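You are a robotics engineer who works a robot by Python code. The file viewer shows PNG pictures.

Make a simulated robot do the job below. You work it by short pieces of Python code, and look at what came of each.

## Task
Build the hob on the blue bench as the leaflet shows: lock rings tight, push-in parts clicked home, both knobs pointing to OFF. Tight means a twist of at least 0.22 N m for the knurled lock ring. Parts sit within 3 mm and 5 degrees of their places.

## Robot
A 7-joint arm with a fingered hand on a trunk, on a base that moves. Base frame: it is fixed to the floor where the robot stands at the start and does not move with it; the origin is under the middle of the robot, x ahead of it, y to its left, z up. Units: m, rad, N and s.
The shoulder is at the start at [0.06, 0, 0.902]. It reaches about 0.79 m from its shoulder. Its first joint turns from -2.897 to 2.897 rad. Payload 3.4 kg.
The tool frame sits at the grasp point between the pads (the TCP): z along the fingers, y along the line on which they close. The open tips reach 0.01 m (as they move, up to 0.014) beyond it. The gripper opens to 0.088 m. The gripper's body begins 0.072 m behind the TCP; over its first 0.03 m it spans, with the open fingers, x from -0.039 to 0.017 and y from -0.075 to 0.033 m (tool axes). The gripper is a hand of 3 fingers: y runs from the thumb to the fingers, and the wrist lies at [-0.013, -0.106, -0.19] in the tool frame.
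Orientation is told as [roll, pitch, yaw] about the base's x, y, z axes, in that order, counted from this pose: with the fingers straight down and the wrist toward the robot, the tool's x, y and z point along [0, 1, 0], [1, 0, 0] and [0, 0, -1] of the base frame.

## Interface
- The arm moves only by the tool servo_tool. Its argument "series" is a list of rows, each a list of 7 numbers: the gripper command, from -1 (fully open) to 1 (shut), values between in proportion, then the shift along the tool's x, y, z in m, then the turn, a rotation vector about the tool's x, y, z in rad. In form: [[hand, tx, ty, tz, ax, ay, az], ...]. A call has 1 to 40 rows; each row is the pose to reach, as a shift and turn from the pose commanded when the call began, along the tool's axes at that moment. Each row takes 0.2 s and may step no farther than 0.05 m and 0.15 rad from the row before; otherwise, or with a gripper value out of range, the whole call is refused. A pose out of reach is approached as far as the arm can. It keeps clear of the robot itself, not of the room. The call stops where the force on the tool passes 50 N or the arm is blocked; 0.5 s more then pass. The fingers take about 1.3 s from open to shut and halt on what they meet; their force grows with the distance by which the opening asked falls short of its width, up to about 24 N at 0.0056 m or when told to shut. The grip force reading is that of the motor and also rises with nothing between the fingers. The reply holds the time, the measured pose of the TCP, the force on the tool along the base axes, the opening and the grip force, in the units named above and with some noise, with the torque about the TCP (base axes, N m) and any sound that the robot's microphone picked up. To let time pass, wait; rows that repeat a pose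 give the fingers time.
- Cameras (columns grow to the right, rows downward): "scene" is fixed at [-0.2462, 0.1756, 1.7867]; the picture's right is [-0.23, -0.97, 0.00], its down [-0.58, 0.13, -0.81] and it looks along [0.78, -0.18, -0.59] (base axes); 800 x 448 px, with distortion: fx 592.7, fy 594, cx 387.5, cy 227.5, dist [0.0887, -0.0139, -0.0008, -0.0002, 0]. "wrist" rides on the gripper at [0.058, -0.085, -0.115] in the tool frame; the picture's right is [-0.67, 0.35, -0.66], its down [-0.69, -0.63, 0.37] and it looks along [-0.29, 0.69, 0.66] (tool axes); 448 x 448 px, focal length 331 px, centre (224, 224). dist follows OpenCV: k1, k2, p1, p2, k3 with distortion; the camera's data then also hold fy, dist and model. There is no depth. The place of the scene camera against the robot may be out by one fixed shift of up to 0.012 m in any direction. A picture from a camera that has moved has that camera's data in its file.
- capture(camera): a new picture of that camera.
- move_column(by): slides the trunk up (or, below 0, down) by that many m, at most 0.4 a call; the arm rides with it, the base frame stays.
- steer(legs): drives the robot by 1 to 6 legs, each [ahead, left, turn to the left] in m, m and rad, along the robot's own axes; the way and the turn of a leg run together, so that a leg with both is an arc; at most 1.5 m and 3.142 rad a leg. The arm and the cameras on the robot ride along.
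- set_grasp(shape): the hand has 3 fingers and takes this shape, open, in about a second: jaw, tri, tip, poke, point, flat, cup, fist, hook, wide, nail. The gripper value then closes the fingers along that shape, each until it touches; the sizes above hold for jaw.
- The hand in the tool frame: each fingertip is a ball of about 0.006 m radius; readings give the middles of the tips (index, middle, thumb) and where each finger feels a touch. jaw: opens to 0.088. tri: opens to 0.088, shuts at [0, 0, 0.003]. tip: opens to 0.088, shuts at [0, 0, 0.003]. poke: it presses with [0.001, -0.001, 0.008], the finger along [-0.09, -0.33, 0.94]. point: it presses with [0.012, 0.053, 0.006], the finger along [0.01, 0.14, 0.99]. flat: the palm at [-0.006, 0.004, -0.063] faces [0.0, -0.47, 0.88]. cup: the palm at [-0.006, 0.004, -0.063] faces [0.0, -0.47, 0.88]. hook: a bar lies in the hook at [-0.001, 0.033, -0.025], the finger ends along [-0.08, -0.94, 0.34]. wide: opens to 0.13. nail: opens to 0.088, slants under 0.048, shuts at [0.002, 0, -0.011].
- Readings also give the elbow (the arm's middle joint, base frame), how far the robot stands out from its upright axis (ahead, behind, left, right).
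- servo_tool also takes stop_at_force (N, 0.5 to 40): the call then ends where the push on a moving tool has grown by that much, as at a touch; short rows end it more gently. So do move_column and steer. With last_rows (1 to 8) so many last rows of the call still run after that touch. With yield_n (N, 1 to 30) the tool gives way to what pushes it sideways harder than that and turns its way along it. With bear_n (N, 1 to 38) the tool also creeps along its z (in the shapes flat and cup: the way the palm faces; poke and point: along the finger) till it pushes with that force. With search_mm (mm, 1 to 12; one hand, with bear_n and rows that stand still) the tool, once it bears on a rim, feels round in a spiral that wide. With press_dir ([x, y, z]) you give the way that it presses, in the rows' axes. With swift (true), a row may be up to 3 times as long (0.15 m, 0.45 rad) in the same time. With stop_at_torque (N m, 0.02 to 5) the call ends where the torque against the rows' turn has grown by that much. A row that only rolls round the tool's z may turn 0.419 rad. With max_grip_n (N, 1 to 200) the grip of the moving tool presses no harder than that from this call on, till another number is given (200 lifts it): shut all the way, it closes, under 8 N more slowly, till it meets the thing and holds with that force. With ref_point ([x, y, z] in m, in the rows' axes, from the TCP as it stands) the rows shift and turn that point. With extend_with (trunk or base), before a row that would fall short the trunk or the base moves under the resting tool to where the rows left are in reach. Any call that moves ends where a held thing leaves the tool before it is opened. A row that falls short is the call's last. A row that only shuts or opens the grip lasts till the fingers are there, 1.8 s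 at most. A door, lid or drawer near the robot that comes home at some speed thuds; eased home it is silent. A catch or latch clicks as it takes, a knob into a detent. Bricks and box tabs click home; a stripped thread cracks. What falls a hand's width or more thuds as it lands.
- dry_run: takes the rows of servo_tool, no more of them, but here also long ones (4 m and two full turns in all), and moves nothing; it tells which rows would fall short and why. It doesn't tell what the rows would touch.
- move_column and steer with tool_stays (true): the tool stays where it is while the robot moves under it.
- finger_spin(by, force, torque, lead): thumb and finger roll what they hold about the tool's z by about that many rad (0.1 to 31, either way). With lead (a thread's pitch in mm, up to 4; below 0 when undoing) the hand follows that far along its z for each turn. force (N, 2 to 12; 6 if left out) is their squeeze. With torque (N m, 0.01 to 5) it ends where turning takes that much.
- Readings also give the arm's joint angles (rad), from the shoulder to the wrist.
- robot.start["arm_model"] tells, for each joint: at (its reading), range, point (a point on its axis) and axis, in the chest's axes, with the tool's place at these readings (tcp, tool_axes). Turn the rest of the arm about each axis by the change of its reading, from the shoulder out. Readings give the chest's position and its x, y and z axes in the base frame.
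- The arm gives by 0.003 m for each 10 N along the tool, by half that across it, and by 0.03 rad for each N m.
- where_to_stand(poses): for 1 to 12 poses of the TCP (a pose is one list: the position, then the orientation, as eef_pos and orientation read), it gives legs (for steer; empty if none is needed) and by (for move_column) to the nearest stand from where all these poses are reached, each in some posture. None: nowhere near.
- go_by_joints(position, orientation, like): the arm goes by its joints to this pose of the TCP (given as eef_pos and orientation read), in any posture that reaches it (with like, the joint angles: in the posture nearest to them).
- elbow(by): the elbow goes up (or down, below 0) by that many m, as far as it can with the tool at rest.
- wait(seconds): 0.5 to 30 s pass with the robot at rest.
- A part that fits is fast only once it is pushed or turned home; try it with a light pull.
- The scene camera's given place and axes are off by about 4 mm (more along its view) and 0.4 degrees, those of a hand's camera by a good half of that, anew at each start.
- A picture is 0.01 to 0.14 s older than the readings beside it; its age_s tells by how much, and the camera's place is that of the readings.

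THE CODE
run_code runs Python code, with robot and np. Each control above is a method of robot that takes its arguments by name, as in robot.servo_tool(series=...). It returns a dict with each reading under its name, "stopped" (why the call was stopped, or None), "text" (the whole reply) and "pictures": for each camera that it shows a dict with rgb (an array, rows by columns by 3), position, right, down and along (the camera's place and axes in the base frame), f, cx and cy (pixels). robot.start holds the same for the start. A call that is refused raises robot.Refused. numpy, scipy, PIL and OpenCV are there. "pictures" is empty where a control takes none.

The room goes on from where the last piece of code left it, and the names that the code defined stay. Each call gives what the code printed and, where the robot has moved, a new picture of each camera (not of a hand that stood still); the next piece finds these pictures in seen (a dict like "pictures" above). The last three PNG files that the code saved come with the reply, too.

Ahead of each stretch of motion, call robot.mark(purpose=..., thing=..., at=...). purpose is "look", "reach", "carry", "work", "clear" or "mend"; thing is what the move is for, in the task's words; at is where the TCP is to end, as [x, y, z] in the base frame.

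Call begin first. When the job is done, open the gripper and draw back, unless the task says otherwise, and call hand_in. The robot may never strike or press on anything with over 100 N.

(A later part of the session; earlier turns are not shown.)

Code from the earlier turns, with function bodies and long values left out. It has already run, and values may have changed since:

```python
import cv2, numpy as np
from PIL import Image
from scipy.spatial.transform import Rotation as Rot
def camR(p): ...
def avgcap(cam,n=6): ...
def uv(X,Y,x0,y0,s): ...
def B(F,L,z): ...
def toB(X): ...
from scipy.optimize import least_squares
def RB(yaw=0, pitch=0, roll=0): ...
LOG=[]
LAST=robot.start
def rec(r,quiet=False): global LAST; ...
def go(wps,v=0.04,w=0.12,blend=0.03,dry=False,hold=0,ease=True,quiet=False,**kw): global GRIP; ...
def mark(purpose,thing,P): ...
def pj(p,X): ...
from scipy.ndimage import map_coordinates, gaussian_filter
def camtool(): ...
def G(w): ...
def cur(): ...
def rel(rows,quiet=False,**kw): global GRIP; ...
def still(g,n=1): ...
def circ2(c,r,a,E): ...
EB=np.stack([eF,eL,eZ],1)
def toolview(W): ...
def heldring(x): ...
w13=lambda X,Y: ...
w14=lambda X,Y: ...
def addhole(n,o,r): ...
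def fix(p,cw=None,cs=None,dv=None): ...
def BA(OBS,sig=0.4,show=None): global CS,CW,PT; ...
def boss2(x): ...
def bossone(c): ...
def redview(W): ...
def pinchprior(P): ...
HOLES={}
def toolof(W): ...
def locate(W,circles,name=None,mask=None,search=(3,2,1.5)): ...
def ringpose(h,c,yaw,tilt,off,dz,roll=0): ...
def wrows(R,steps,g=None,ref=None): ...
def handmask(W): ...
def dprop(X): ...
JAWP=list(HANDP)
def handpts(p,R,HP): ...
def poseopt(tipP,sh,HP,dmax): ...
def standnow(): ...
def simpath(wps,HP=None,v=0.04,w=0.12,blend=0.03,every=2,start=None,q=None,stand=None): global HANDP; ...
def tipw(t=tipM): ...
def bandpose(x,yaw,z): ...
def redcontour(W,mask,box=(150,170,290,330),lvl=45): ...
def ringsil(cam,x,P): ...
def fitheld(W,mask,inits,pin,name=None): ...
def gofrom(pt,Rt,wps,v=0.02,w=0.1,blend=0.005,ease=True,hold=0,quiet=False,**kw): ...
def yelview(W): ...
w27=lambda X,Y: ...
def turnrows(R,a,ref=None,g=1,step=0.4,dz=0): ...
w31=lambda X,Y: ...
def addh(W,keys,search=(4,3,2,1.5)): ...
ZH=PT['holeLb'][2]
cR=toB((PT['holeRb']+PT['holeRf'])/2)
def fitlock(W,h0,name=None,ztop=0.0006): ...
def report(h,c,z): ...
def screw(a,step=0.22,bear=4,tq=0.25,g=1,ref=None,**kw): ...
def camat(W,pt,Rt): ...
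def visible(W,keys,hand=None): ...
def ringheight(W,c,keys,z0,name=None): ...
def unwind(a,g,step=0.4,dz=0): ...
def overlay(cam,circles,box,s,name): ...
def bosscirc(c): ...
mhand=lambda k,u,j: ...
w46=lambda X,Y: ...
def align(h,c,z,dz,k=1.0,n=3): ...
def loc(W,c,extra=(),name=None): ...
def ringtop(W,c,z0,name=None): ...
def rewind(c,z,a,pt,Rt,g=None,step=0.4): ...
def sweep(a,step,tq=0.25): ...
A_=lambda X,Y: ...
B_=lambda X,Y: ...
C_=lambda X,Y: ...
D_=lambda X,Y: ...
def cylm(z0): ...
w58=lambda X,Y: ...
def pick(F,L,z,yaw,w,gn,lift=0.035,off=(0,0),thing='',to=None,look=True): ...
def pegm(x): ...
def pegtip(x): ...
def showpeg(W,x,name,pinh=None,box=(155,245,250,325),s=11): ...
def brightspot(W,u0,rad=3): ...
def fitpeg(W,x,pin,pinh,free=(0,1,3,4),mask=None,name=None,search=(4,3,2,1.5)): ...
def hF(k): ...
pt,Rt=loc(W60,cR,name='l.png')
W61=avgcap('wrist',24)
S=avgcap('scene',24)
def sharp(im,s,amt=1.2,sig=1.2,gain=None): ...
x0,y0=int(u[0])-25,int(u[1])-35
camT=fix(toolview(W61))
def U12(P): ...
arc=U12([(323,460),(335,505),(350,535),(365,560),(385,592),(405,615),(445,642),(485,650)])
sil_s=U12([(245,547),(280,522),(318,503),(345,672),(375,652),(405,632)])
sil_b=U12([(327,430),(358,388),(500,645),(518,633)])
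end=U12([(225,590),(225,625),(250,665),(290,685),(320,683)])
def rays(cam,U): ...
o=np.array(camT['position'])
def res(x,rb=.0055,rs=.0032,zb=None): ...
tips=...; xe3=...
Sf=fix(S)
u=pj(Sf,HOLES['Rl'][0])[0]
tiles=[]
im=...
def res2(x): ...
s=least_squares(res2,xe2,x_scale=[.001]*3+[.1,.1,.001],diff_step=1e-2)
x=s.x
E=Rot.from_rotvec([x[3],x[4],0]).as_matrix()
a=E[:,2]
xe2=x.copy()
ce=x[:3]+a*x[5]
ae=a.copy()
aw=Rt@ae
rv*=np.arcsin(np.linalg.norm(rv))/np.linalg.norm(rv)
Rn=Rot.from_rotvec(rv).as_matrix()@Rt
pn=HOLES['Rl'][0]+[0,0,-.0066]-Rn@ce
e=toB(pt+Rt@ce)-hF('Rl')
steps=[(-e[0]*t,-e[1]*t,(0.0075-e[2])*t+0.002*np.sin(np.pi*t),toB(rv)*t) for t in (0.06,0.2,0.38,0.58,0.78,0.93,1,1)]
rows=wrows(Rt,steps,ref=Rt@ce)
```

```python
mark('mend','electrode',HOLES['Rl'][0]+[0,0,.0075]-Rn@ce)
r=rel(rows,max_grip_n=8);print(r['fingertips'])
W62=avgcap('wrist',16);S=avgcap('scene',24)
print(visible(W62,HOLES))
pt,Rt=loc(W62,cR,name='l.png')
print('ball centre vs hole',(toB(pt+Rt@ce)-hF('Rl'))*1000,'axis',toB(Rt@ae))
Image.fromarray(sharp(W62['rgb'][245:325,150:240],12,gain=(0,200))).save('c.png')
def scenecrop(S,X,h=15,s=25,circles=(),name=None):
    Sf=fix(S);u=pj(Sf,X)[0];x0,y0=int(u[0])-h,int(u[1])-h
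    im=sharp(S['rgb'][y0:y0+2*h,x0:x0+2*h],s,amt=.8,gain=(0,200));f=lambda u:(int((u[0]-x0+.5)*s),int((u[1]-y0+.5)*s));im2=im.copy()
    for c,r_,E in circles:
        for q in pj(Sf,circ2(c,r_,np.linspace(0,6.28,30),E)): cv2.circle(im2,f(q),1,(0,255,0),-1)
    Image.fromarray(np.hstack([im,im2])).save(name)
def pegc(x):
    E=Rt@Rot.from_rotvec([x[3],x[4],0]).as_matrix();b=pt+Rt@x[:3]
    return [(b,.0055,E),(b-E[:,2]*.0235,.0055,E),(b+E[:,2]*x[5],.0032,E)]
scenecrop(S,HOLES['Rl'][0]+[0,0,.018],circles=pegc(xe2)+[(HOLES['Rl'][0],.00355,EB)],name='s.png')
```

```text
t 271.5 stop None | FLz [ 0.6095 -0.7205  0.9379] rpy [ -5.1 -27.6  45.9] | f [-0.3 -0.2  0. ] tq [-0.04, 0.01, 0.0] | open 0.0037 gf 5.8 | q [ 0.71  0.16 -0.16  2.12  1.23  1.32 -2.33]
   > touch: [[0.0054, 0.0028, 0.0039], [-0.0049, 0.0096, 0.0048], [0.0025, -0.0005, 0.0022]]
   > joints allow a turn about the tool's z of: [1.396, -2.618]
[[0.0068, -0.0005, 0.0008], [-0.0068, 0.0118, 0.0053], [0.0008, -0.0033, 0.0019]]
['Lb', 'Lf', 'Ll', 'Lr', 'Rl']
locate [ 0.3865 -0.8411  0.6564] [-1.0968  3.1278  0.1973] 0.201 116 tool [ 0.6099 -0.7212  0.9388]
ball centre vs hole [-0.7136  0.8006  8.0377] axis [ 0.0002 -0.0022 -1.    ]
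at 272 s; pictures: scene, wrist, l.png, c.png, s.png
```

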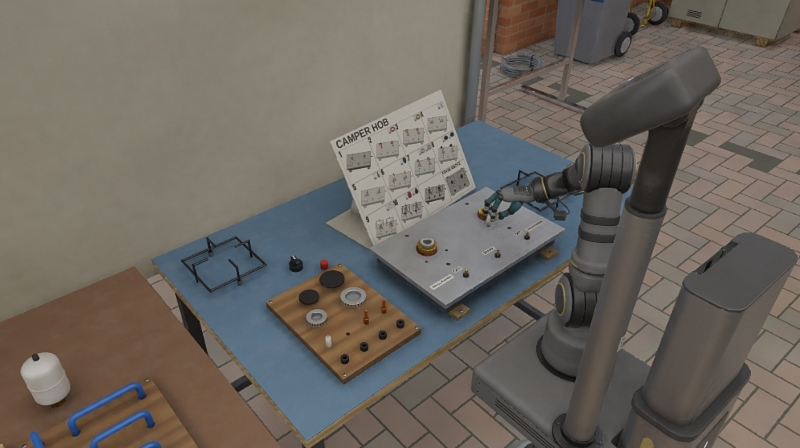

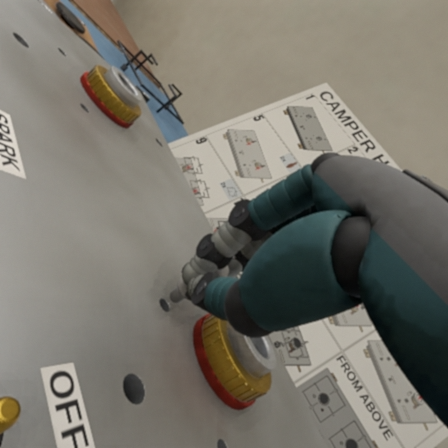

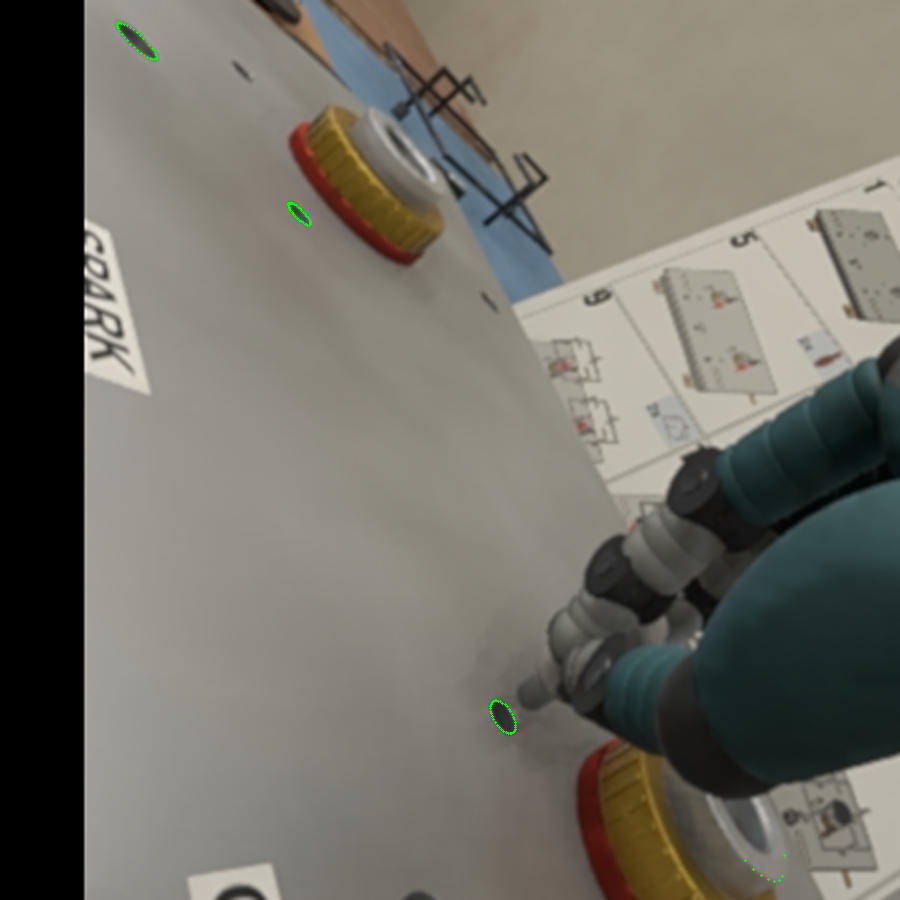

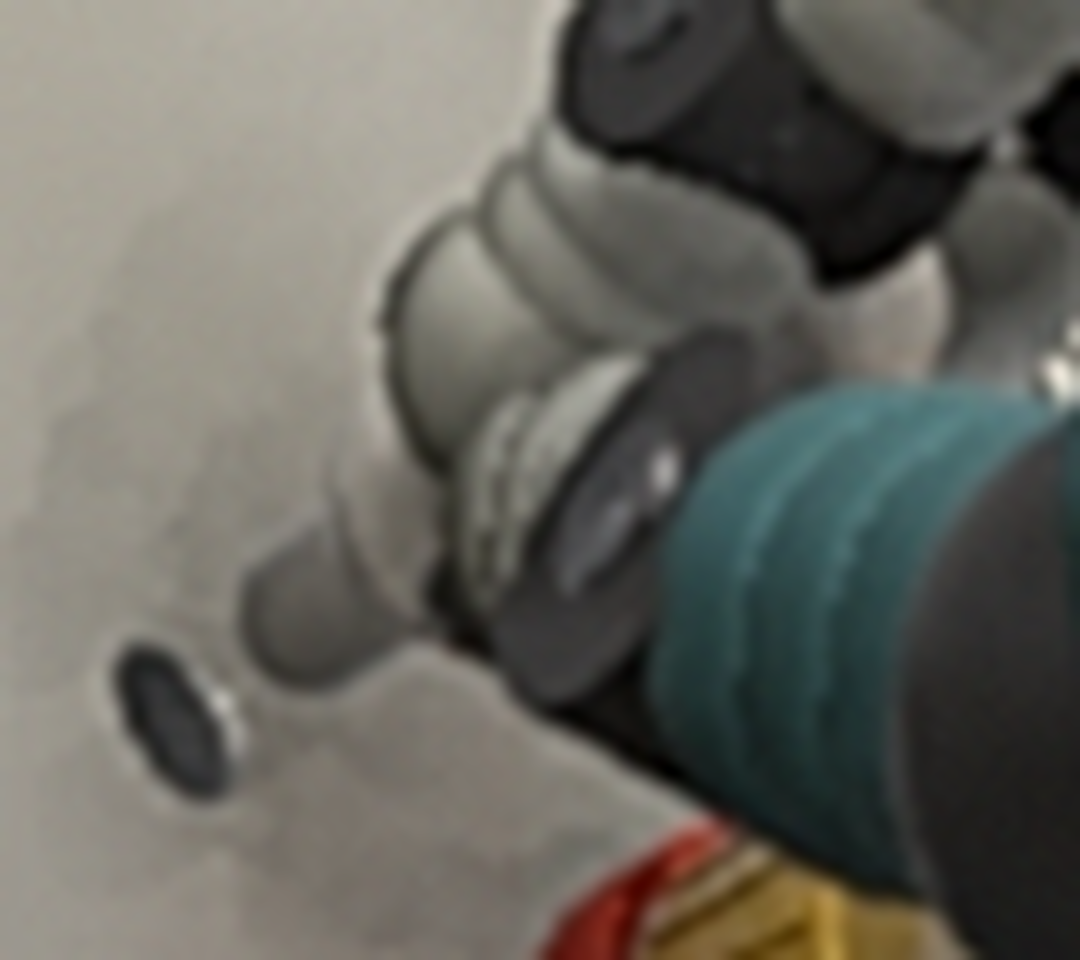

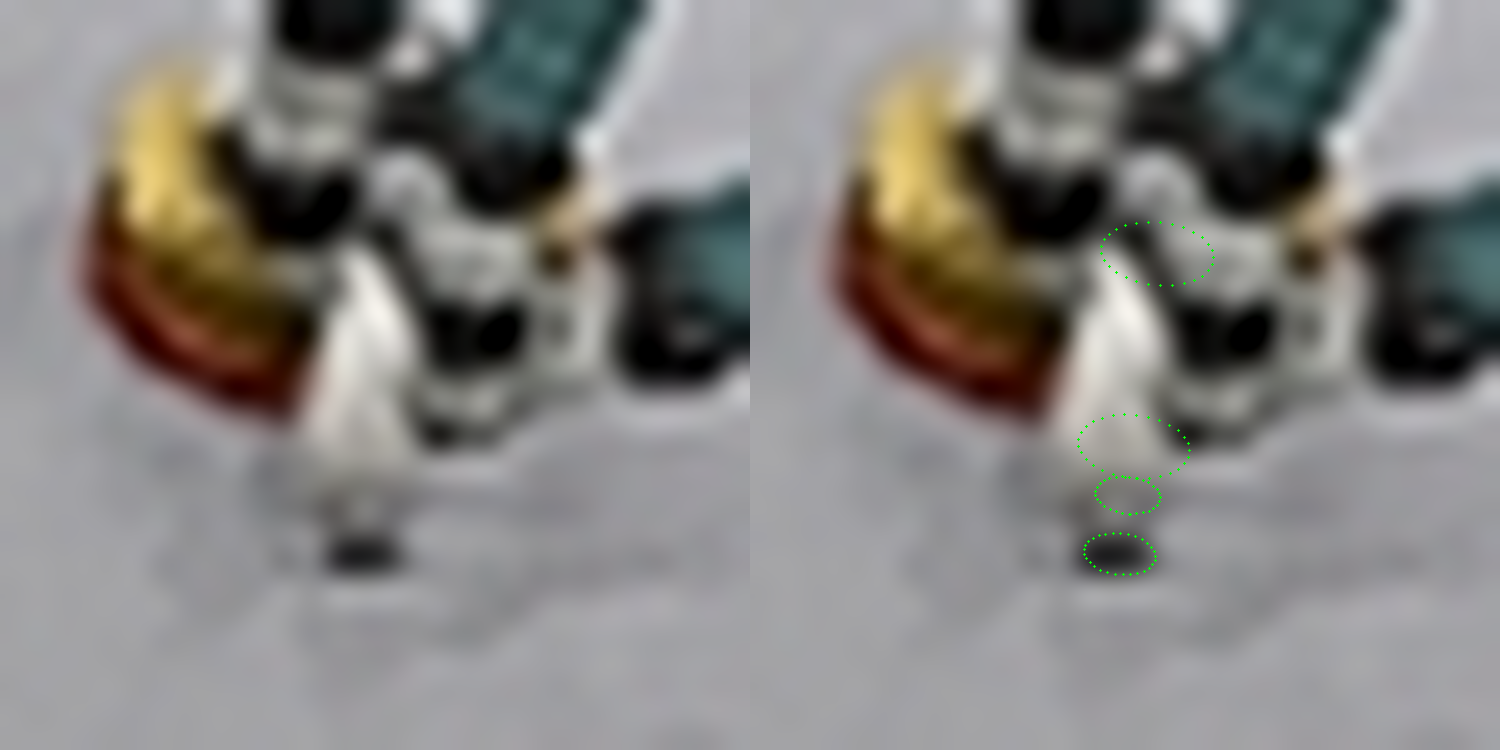

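```python
arc=U12([(332,470),(340,520),(360,570),(390,612),(415,632)])
sil_s=U12([(258,563),(315,520),(345,680),(403,642)])
sil_b=U12([(335,455)])
end=U12([(240,615),(255,655),(285,682),(315,690)])
top=U12([(936,250),(950,290),(947,335),(936,368)])
tips=np.array(LAST['fingertips']);Sf=fix(S)
uh=pj(Sf,HOLES['Rl'][0])[0]
def res3(x):
    E=Rot.from_rotvec([x[3],x[4],0]).as_matrix();a=E[:,2]
    dd=np.array([np.linalg.norm(np.cross(t-x[:3],a))*1000 for t in tips])
    C=pj(camT,circ2(x[:3]-a*.0235,.0055,np.linspace(0,6.283,720),E));rt=np.array([np.linalg.norm(C-u,axis=1).min() for u in top])
    ub=pj(Sf,pt+Rt@x[:3])[0]
    return np.r_[res(x),(dd-10.3)*0.3,rt,(ub[0]-uh[0]-(-2/25))*4,(x[5]-.0063)*1000]
s=least_squares(res3,xe2,x_scale=[.001]*3+[.1,.1,.001],diff_step=1e-2);x=s.x;E=Rot.from_rotvec([x[3],x[4],0]).as_matrix();a=E[:,2]
print(x[:3]*1000,np.degrees(x[3:5]),a,x[5],s.cost,[np.linalg.norm(np.cross(t-x[:3],a))*1000 for t in tips]);print(s.fun.round(1))
xe3=x.copy();ce=x[:3]+a*x[5];ae=a.copy()
print('ball centre vs hole',(toB(pt+Rt@ce)-hF('Rl'))*1000,'axis',toB(Rt@ae))
scenecrop(S,HOLES['Rl'][0]+[0,0,.018],circles=pegc(xe3)+[(HOLES['Rl'][0],.00355,EB)],name='s.png')
showpeg(W62,np.r_[xe3,.0032,.0055,.0235],'d.png',0.032,box=(150,245,250,325))
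```

```text
[ 0.3586  2.0541 17.925 ] [19.8298  0.6191] [ 0.0106 -0.3392  0.9406] 0.00663754405069874 1.331976650531123 [np.float64(10.537160834221734), np.float64(8.533900423987687), np.float64(10.489076472949026)]
[ 0.1  0.1  0.1  0.1  0.1 -0.2  0.  -0.5 -0.5 -1.1  0.2 -0.   0.   0.   0.1 -0.5  0.1  0.3  0.3  0.4  0.   0.2  0.3]
ball centre vs hole [2.0981 1.1826 7.1441] axis [ 0.1475  0.0489 -0.9879]
at 272 s; pictures: s.png, d.png
```

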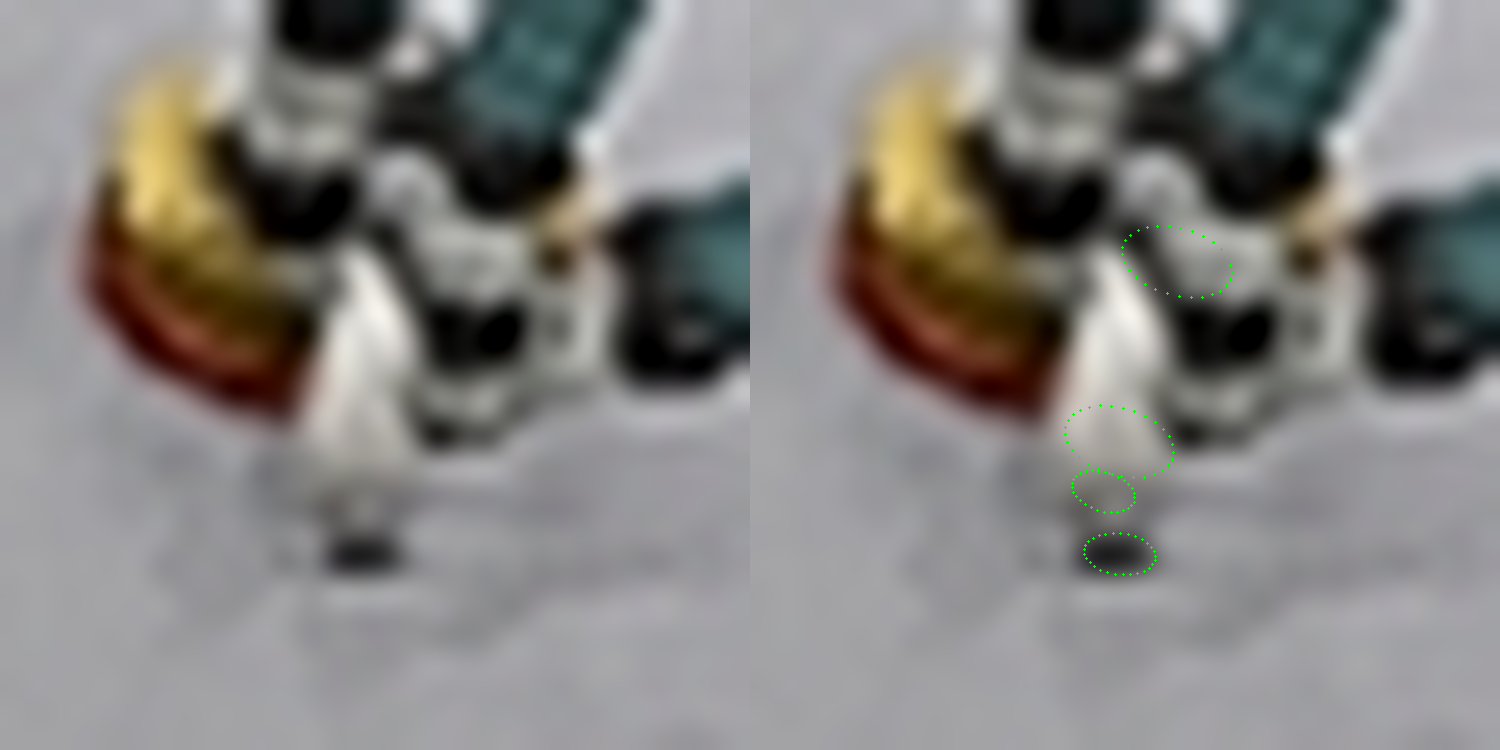

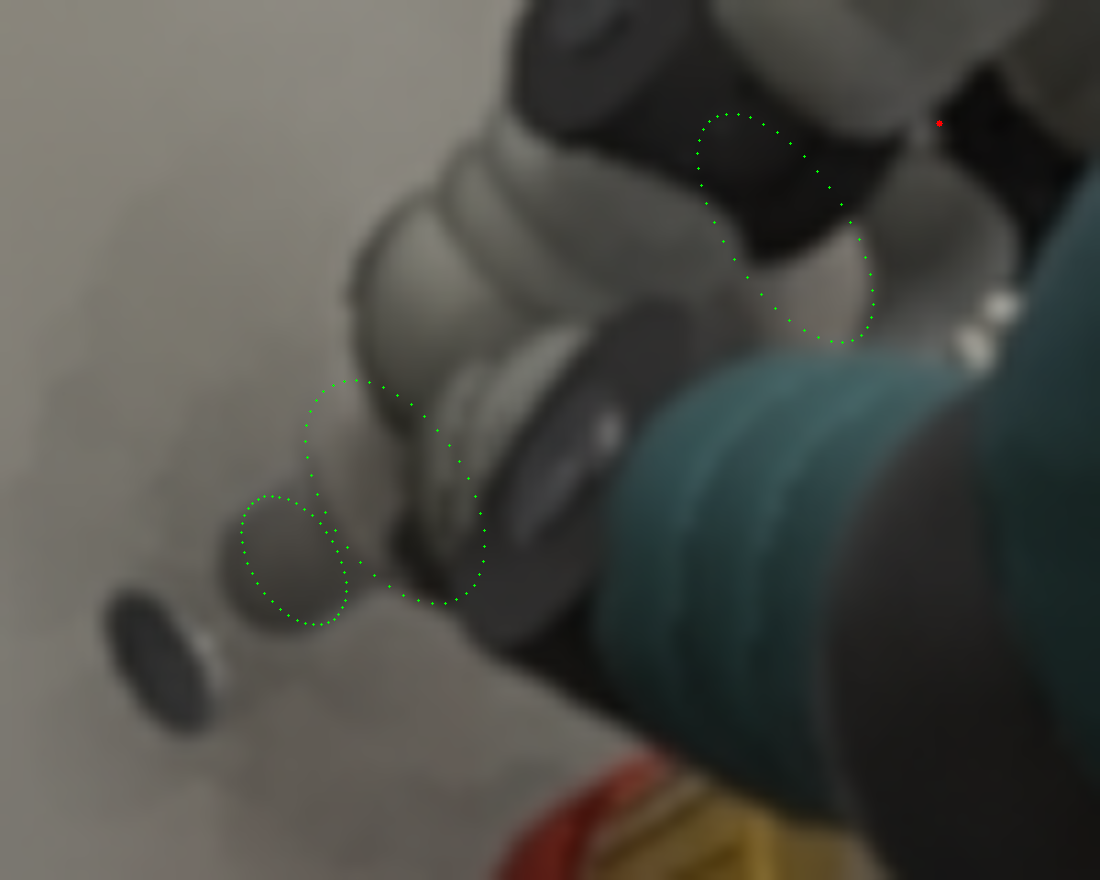

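```python
e=toB(pt+Rt@ce)-hF('Rl');ax=toB(Rt@ae);rv=np.cross(ax,[0,0,-1.])*0.8
steps=[(-e[0]*.5,-e[1]*.5,-.0005,rv*.5),(-e[0],-e[1],-.001,rv),(-e[0],-e[1],-.002,rv)]+[(-e[0],-e[1],-d,rv) for d in (.004,.006,.008,.010,.012,.014)]
mark('carry','electrode',pt+B(-e[0],-e[1],-.014))
r=rel(wrows(Rt,steps,ref=Rt@ce),stop_at_force=5);print(r['fingertips'])
W63=avgcap('wrist',12);S=avgcap('scene',16)
pt,Rt=loc(W63,cR)
print('ball centre vs hole',(toB(pt+Rt@ce)-hF('Rl'))*1000,'axis',toB(Rt@ae))
Image.fromarray(sharp(W63['rgb'][245:325,150:240],12,gain=(0,200))).save('c.png')
scenecrop(S,HOLES['Rl'][0]+[0,0,.012],circles=pegc(xe3)+[(HOLES['Rl'][0],.00355,EB)],name='s.png')
```

```text
t 273.4 stop stopped in row 7: the force on the tool changed by as much as was asked; the commanded pose now lies on the row's line, as far along as the tool got | FLz [ 0.6105 -0.7214  0.9348] rpy [ -1.7 -21.5  44.6] | f [-1.6  0.   0.9] tq [-0.01, 0.0, 0.0] | open 0.0026 gf 7.4 | q [ 0.67  0.14 -0.15  2.08  1.13  1.27 -2.19]
   > touch: [[0.0049, 0.0046, 0.0036], [-0.0042, 0.011, 0.0056], [0.0025, 0.0003, 0.0028]]
   > joints allow a turn about the tool's z of: [1.222, -2.618]
   > stopped in row 7: the force on the tool changed by as much as was asked; the commanded pose now lies on the row's line, as far along as the tool got
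[[0.0067, 0.0007, 0.0021], [-0.0068, 0.0118, 0.0053], [0.0024, -0.0019, 0.0015]]
locate [0.8237 0.4531 0.1777] [-4.3695  2.3406  0.0628] 0.192 105 tool [ 0.6097 -0.7215  0.936 ]
ball centre vs hole [-0.5091 -0.0061  3.2483] axis [ 0.0361  0.0091 -0.9993]
at 273 s; pictures: scene, wrist, c.png, s.png
```

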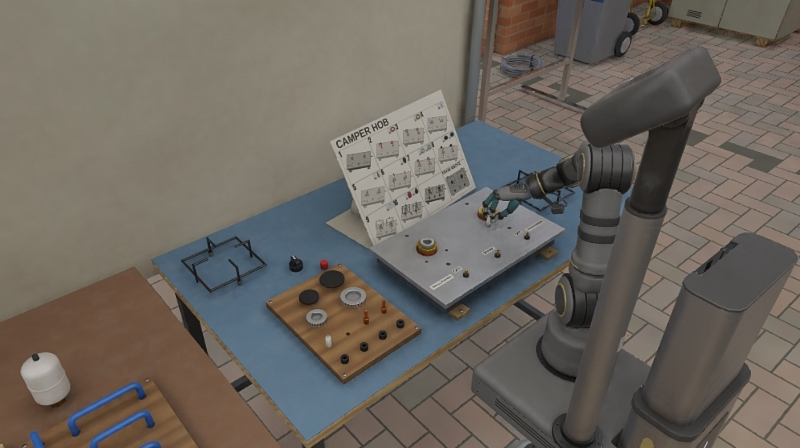

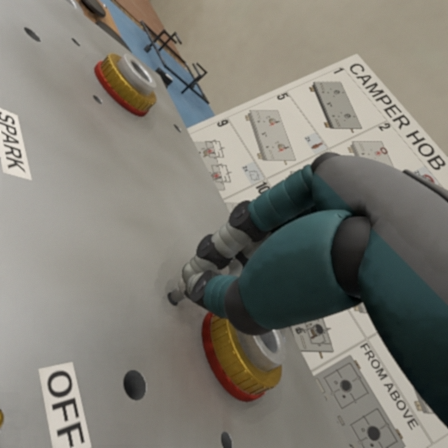

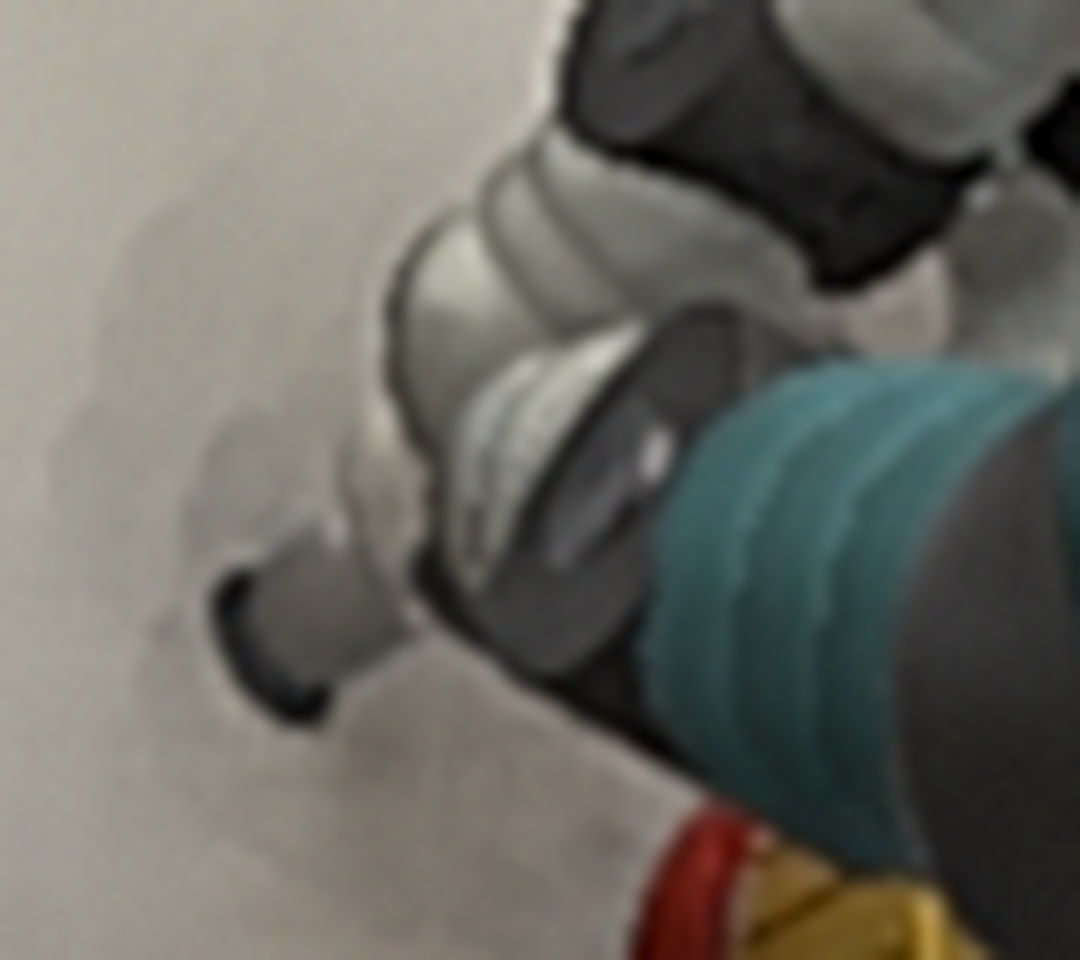

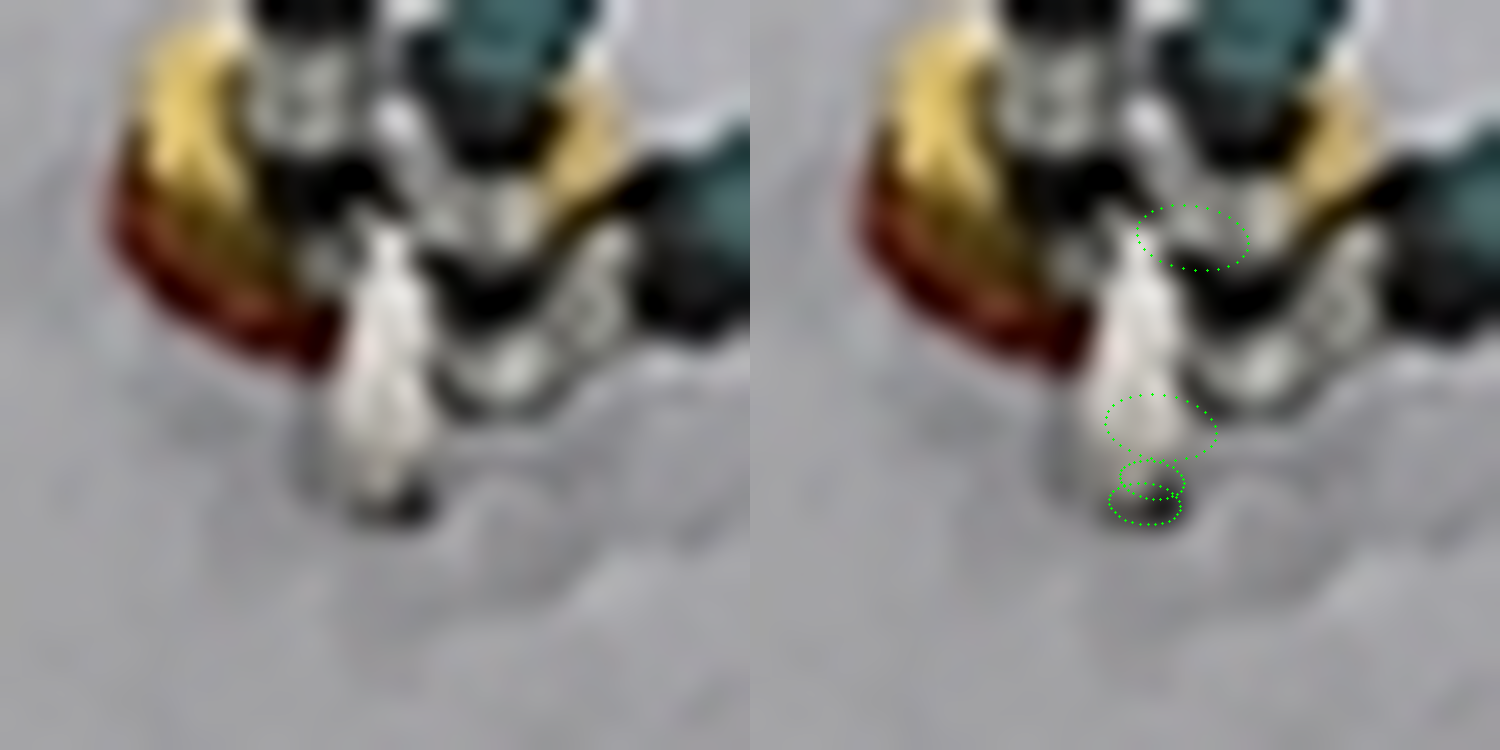

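```python
def down(R): return [float(v) for v in R.T@np.array([0,0,-1.])]
mark('work','electrode',pt+B(-.002,0,-.009))
r=rel(wrows(Rt,[(-.001,-.0001,0),(-.002,-.0003,0)]+[(-.002,-.0003,0)]*6),bear_n=5,press_dir=down(Rt));print(r['fingertips'])
W64=avgcap('wrist',12);S=avgcap('scene',16)
pt,Rt=loc(W64,cR)
print('ball centre vs hole',(toB(pt+Rt@ce)-hF('Rl'))*1000,'axis',toB(Rt@ae))
Image.fromarray(sharp(W64['rgb'][245:325,150:240],12,gain=(0,200))).save('c.png')
scenecrop(S,HOLES['Rl'][0]+[0,0,.012],circles=pegc(xe3)+[(HOLES['Rl'][0],.00355,EB)],name='s.png')
```

```text
t 275.6 stop None | FLz [ 0.6095 -0.7214  0.9299] rpy [ -1.8 -21.5  44.6] | f [-1.   0.9  2.9] tq [0.01, 0.03, -0.01] | open 0.0001 gf 8.2 | q [ 0.68  0.16 -0.16  2.09  1.14  1.26 -2.22]
   > mean force: [-0.35, 0.12, 1.44]
   > touch: [[0.0043, 0.0036, 0.0045], [-0.0062, 0.0103, 0.0041], [0.001, 0.0005, 0.0019]]
   > joints allow a turn about the tool's z of: [1.222, -2.618]
[[0.0056, -0.0002, 0.0012], [-0.0073, 0.0113, 0.0054], [0.0013, -0.0044, 0.0012]]
locate [ 0.966  -0.2337 -0.2658] [-4.2051  0.7089 -0.7836] 0.209 138 tool [ 0.6083 -0.7214  0.9294]
ball centre vs hole [-1.9958  0.0887 -3.3741] axis [ 0.0349  0.009  -0.9994]
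at 276 s; pictures: scene, wrist, c.png, s.png
```

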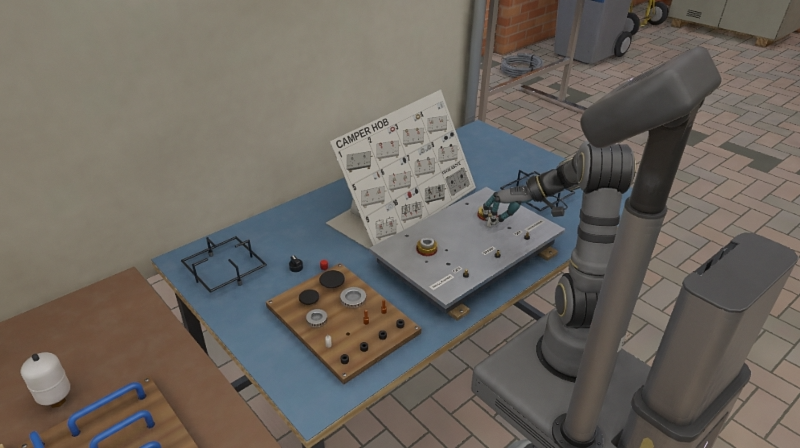

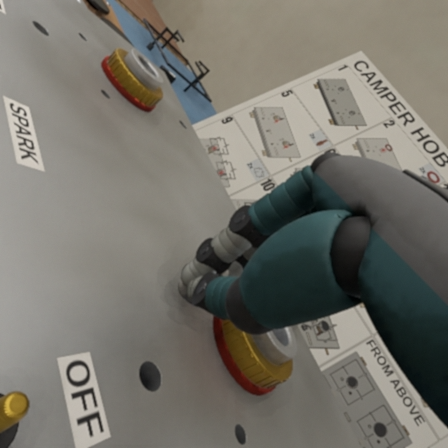

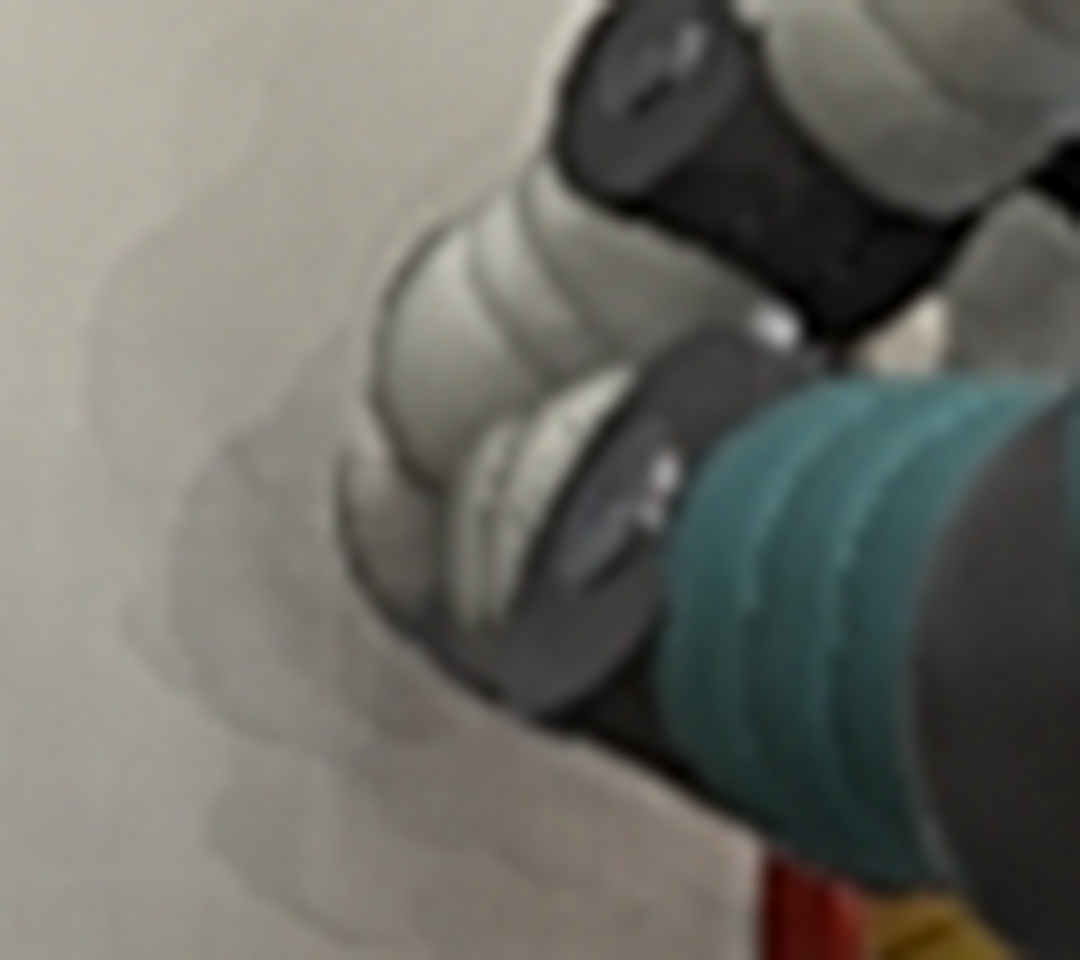

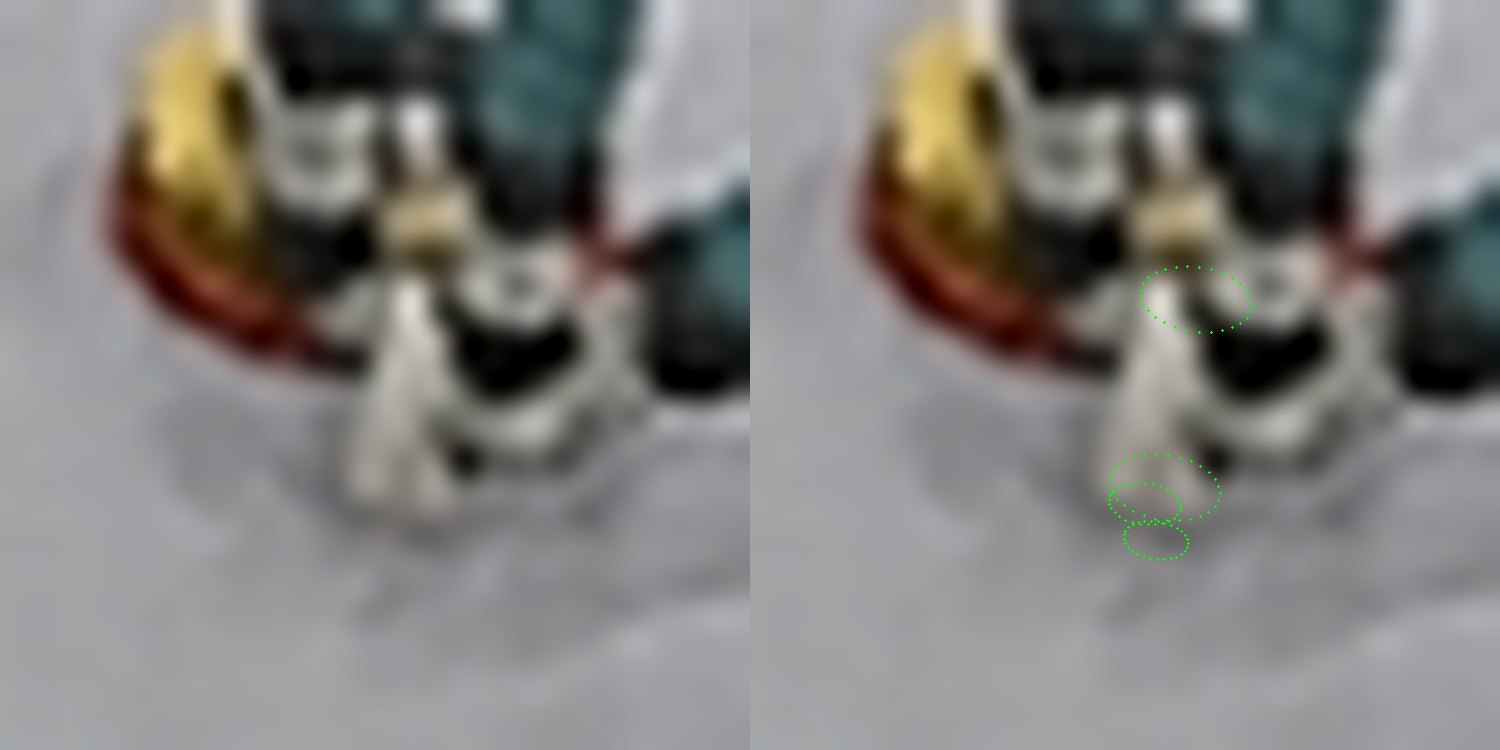

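```python
r=rel(still(1,8),bear_n=14,press_dir=down(Rt),max_grip_n=20);print(r['fingertips']);print(r['text'][-400:])
W65=avgcap('wrist',12);S=avgcap('scene',16)
pt,Rt=loc(W65,cR)
print('ball centre vs hole',(toB(pt+Rt@ce)-hF('Rl'))*1000,'axis',toB(Rt@ae))
Image.fromarray(sharp(W65['rgb'][245:325,150:240],12,gain=(0,200))).save('c.png')
scenecrop(S,HOLES['Rl'][0]+[0,0,.012],circles=pegc(xe3)+[(HOLES['Rl'][0],.00355,EB)],name='s.png')
```

```text
t 277.5 stop None | FLz [ 0.6092 -0.7262  0.9197] rpy [ -1.7 -21.6  44.5] | f [ 1.7 -9.1 11.3] tq [0.18, 0.03, -0.08] | open 0.0001 gf 20.3 | q [ 0.68  0.18 -0.16  2.09  1.15  1.26 -2.25]
   > mean force: [1.68, -3.76, 5.79]
   > touch: [[0.0035, 0.0123, -0.0091], [-0.0038, 0.0148, -0.0077], -]
   > joints allow a turn about the tool's z of: [1.222, -1.396]
   > heard: snap
[[0.0057, -0.0013, 0.0021], [-0.0078, -0.0009, -0.0013], [0.0008, 0.0035, -0.0005]]
0.159, 2.093, 1.15, 1.257, -2.246]
elbow: [0.589, -0.4246, 1.2337]
joints allow a turn about the tool's z of: [1.222, -1.396]
trunk travel left (down, up): [-0.456, 0.134]
robot x, y, heading: [0.458, -0.4341, 0.476]
stands out: [0.431, 0.277, 0.267, 0.306]
chest position: [0.4586, -0.434, 0.9827]
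chest axes: [[0.8885, 0.4588, 0.001], [-0.4588, 0.8885, 0.0008], [-0.0006, -0.0011, 1.0]]
heard: snap
locate [0.469  1.3058 2.4875] [-16.5375   0.1011  -0.1129] 0.239 65 tool [ 0.6087 -0.7256  0.9175]
ball centre vs hole [ -1.4463  -3.7813 -15.1827] axis [ 0.0409  0.0246 -0.9989]
at 278 s; pictures: scene, wrist, c.png, s.png
```

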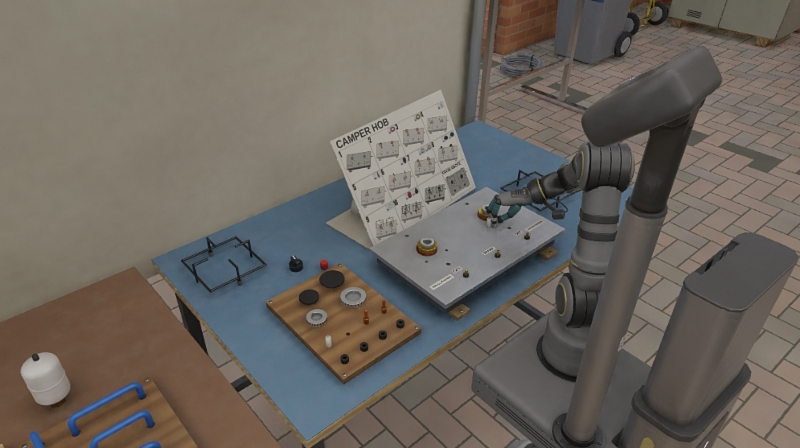

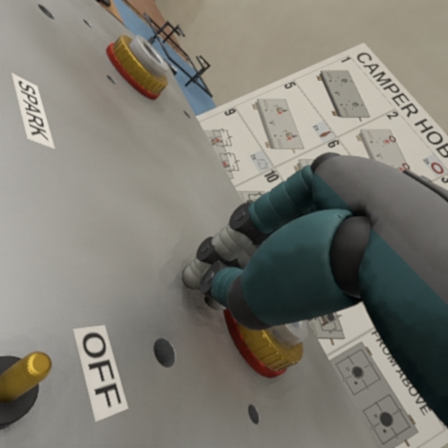

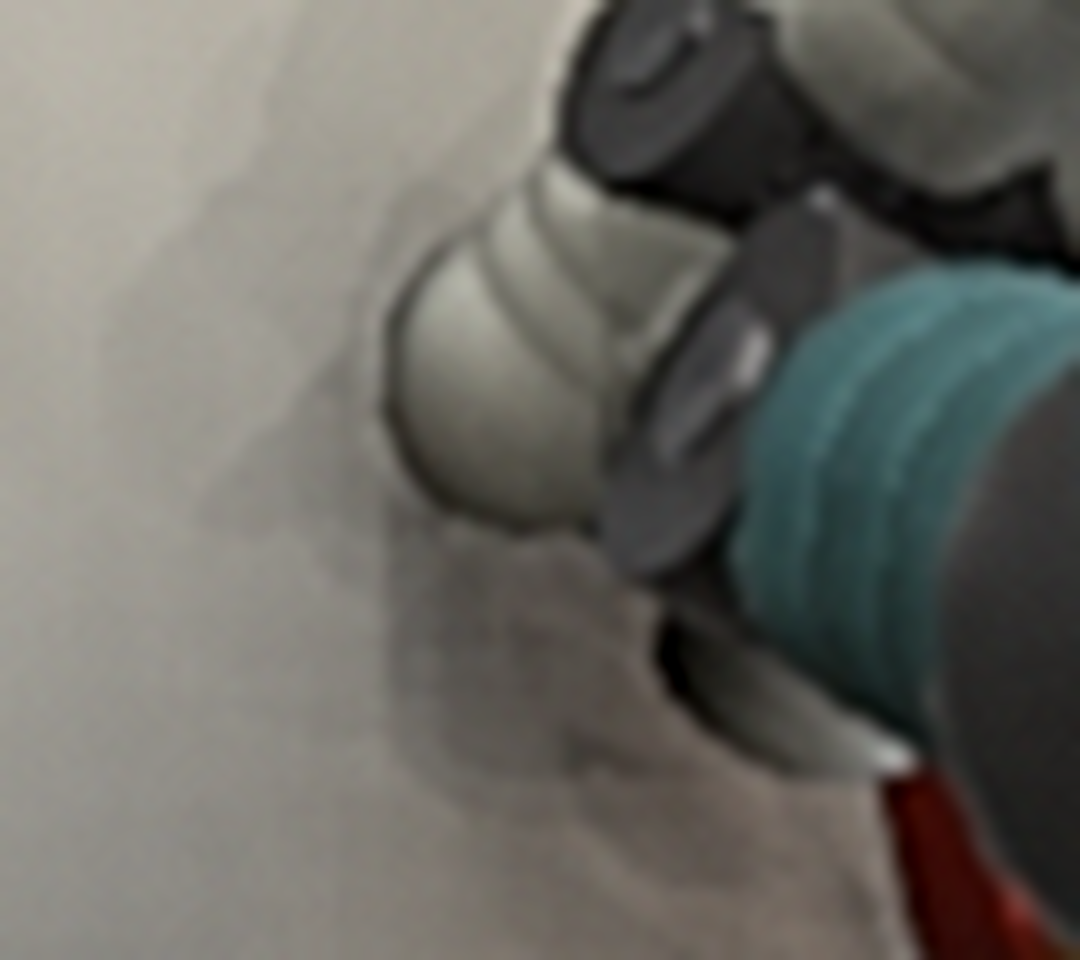

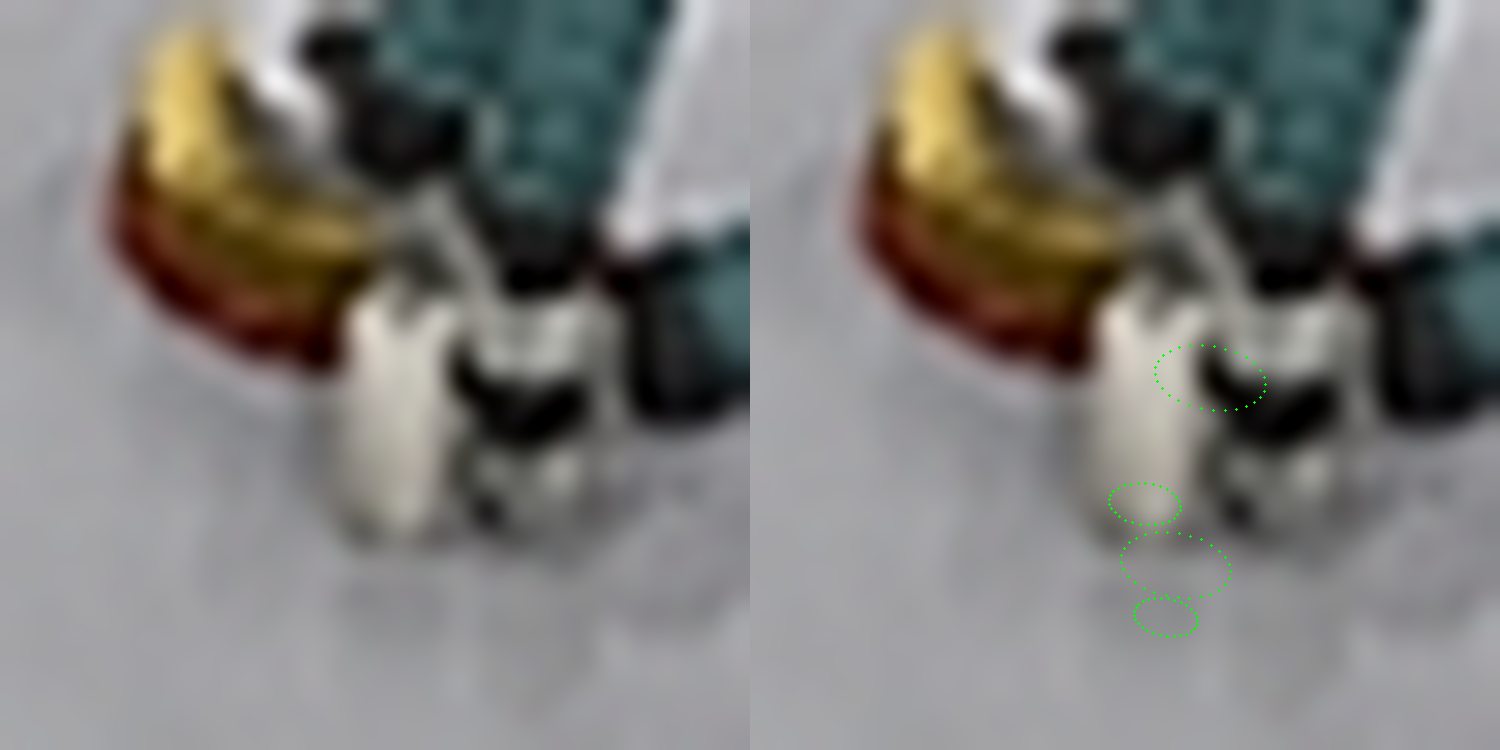

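```python
h=hF('Rl');R=RB(45)
mark('clear','electrode',B(h[0],h[1],.985))
p,Rn=camtool()
r=go([(p+B(-.002,-.002,.012),Rn),(B(h[0]-.004,h[1]-.004,.962),RB(45,-8),G(.02)),(B(h[0],h[1],.985),R,G(.03))],v=0.02,blend=0.008)
W66=avgcap('wrist',8)
r=rec(robot.set_grasp(shape='tip'));GRIP=-1;print(r['fingertips'])
for l in LOG:
    if l.get('shape')=='tip': print(l.get('opening'),l['fingertips'],l.get('touch'))
pt,Rt=loc(W66,cR)
u=pj(camat(W66,pt,Rt),HOLES['Rl'][0]+[0,0,.012])[0].astype(int)
overlay(camat(W66,pt,Rt),[(HOLES['Rl'][0],.0055,(0,255,0)),(HOLES['Rl'][0]+[0,0,.0235],.0055,(0,255,0))],(u[0]-35,u[1]-35,u[0]+35,u[1]+35),12,'c.png')
```

```text
t 279.3 stop None | FLz [ 0.6156 -0.7125  0.9805] rpy [-0.2  0.3 45.3] | f [ 0.   0.4 -0.6] tq [-0.03, -0.01, 0.01] | open 0.0294 gf 0.0 | q [ 0.52  0.04 -0.08  1.87  0.69  1.2  -1.65]
   > joints allow a turn about the tool's z of: [2.269, -1.745]
t 280.2 stop None | FLz [ 0.6168 -0.7131  0.9801] rpy [-0.2  0.2 45.3] | f [ 0.6 -0.4  0.6] tq [-0.02, 0.0, 0.02] | open 0.0825 gf 0.0 | q [ 0.53  0.04 -0.08  1.87  0.69  1.2  -1.65]
[[-0.0006, 0.0478, 0.0016], [-0.007, -0.0027, -0.0359], [-0.0004, -0.0496, 0.0018]]
0.087 [[0.0, 0.0492, 0.0015], [-0.007, -0.0018, -0.0342], [-0.0008, -0.0504, 0.0012]] None
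0.0565 [[0.0001, 0.0315, 0.0036], [-0.0074, -0.0031, -0.0398], [-0.0001, -0.0346, 0.0033]] None
0.049 [[0.0005, 0.031, 0.0024], [-0.0074, -0.0031, -0.0398], [-0.0003, -0.0313, 0.0018]] None
0.0825 [[-0.0006, 0.0478, 0.0016], [-0.007, -0.0027, -0.0359], [-0.0004, -0.0496, 0.0018]] None
locate [0.4951 1.0835 0.6336] [-6.9851 -0.3833 -1.1225] 0.108 125 tool [ 0.6155 -0.7125  0.9801]
at 280 s; pictures: scene, wrist, c.png
```

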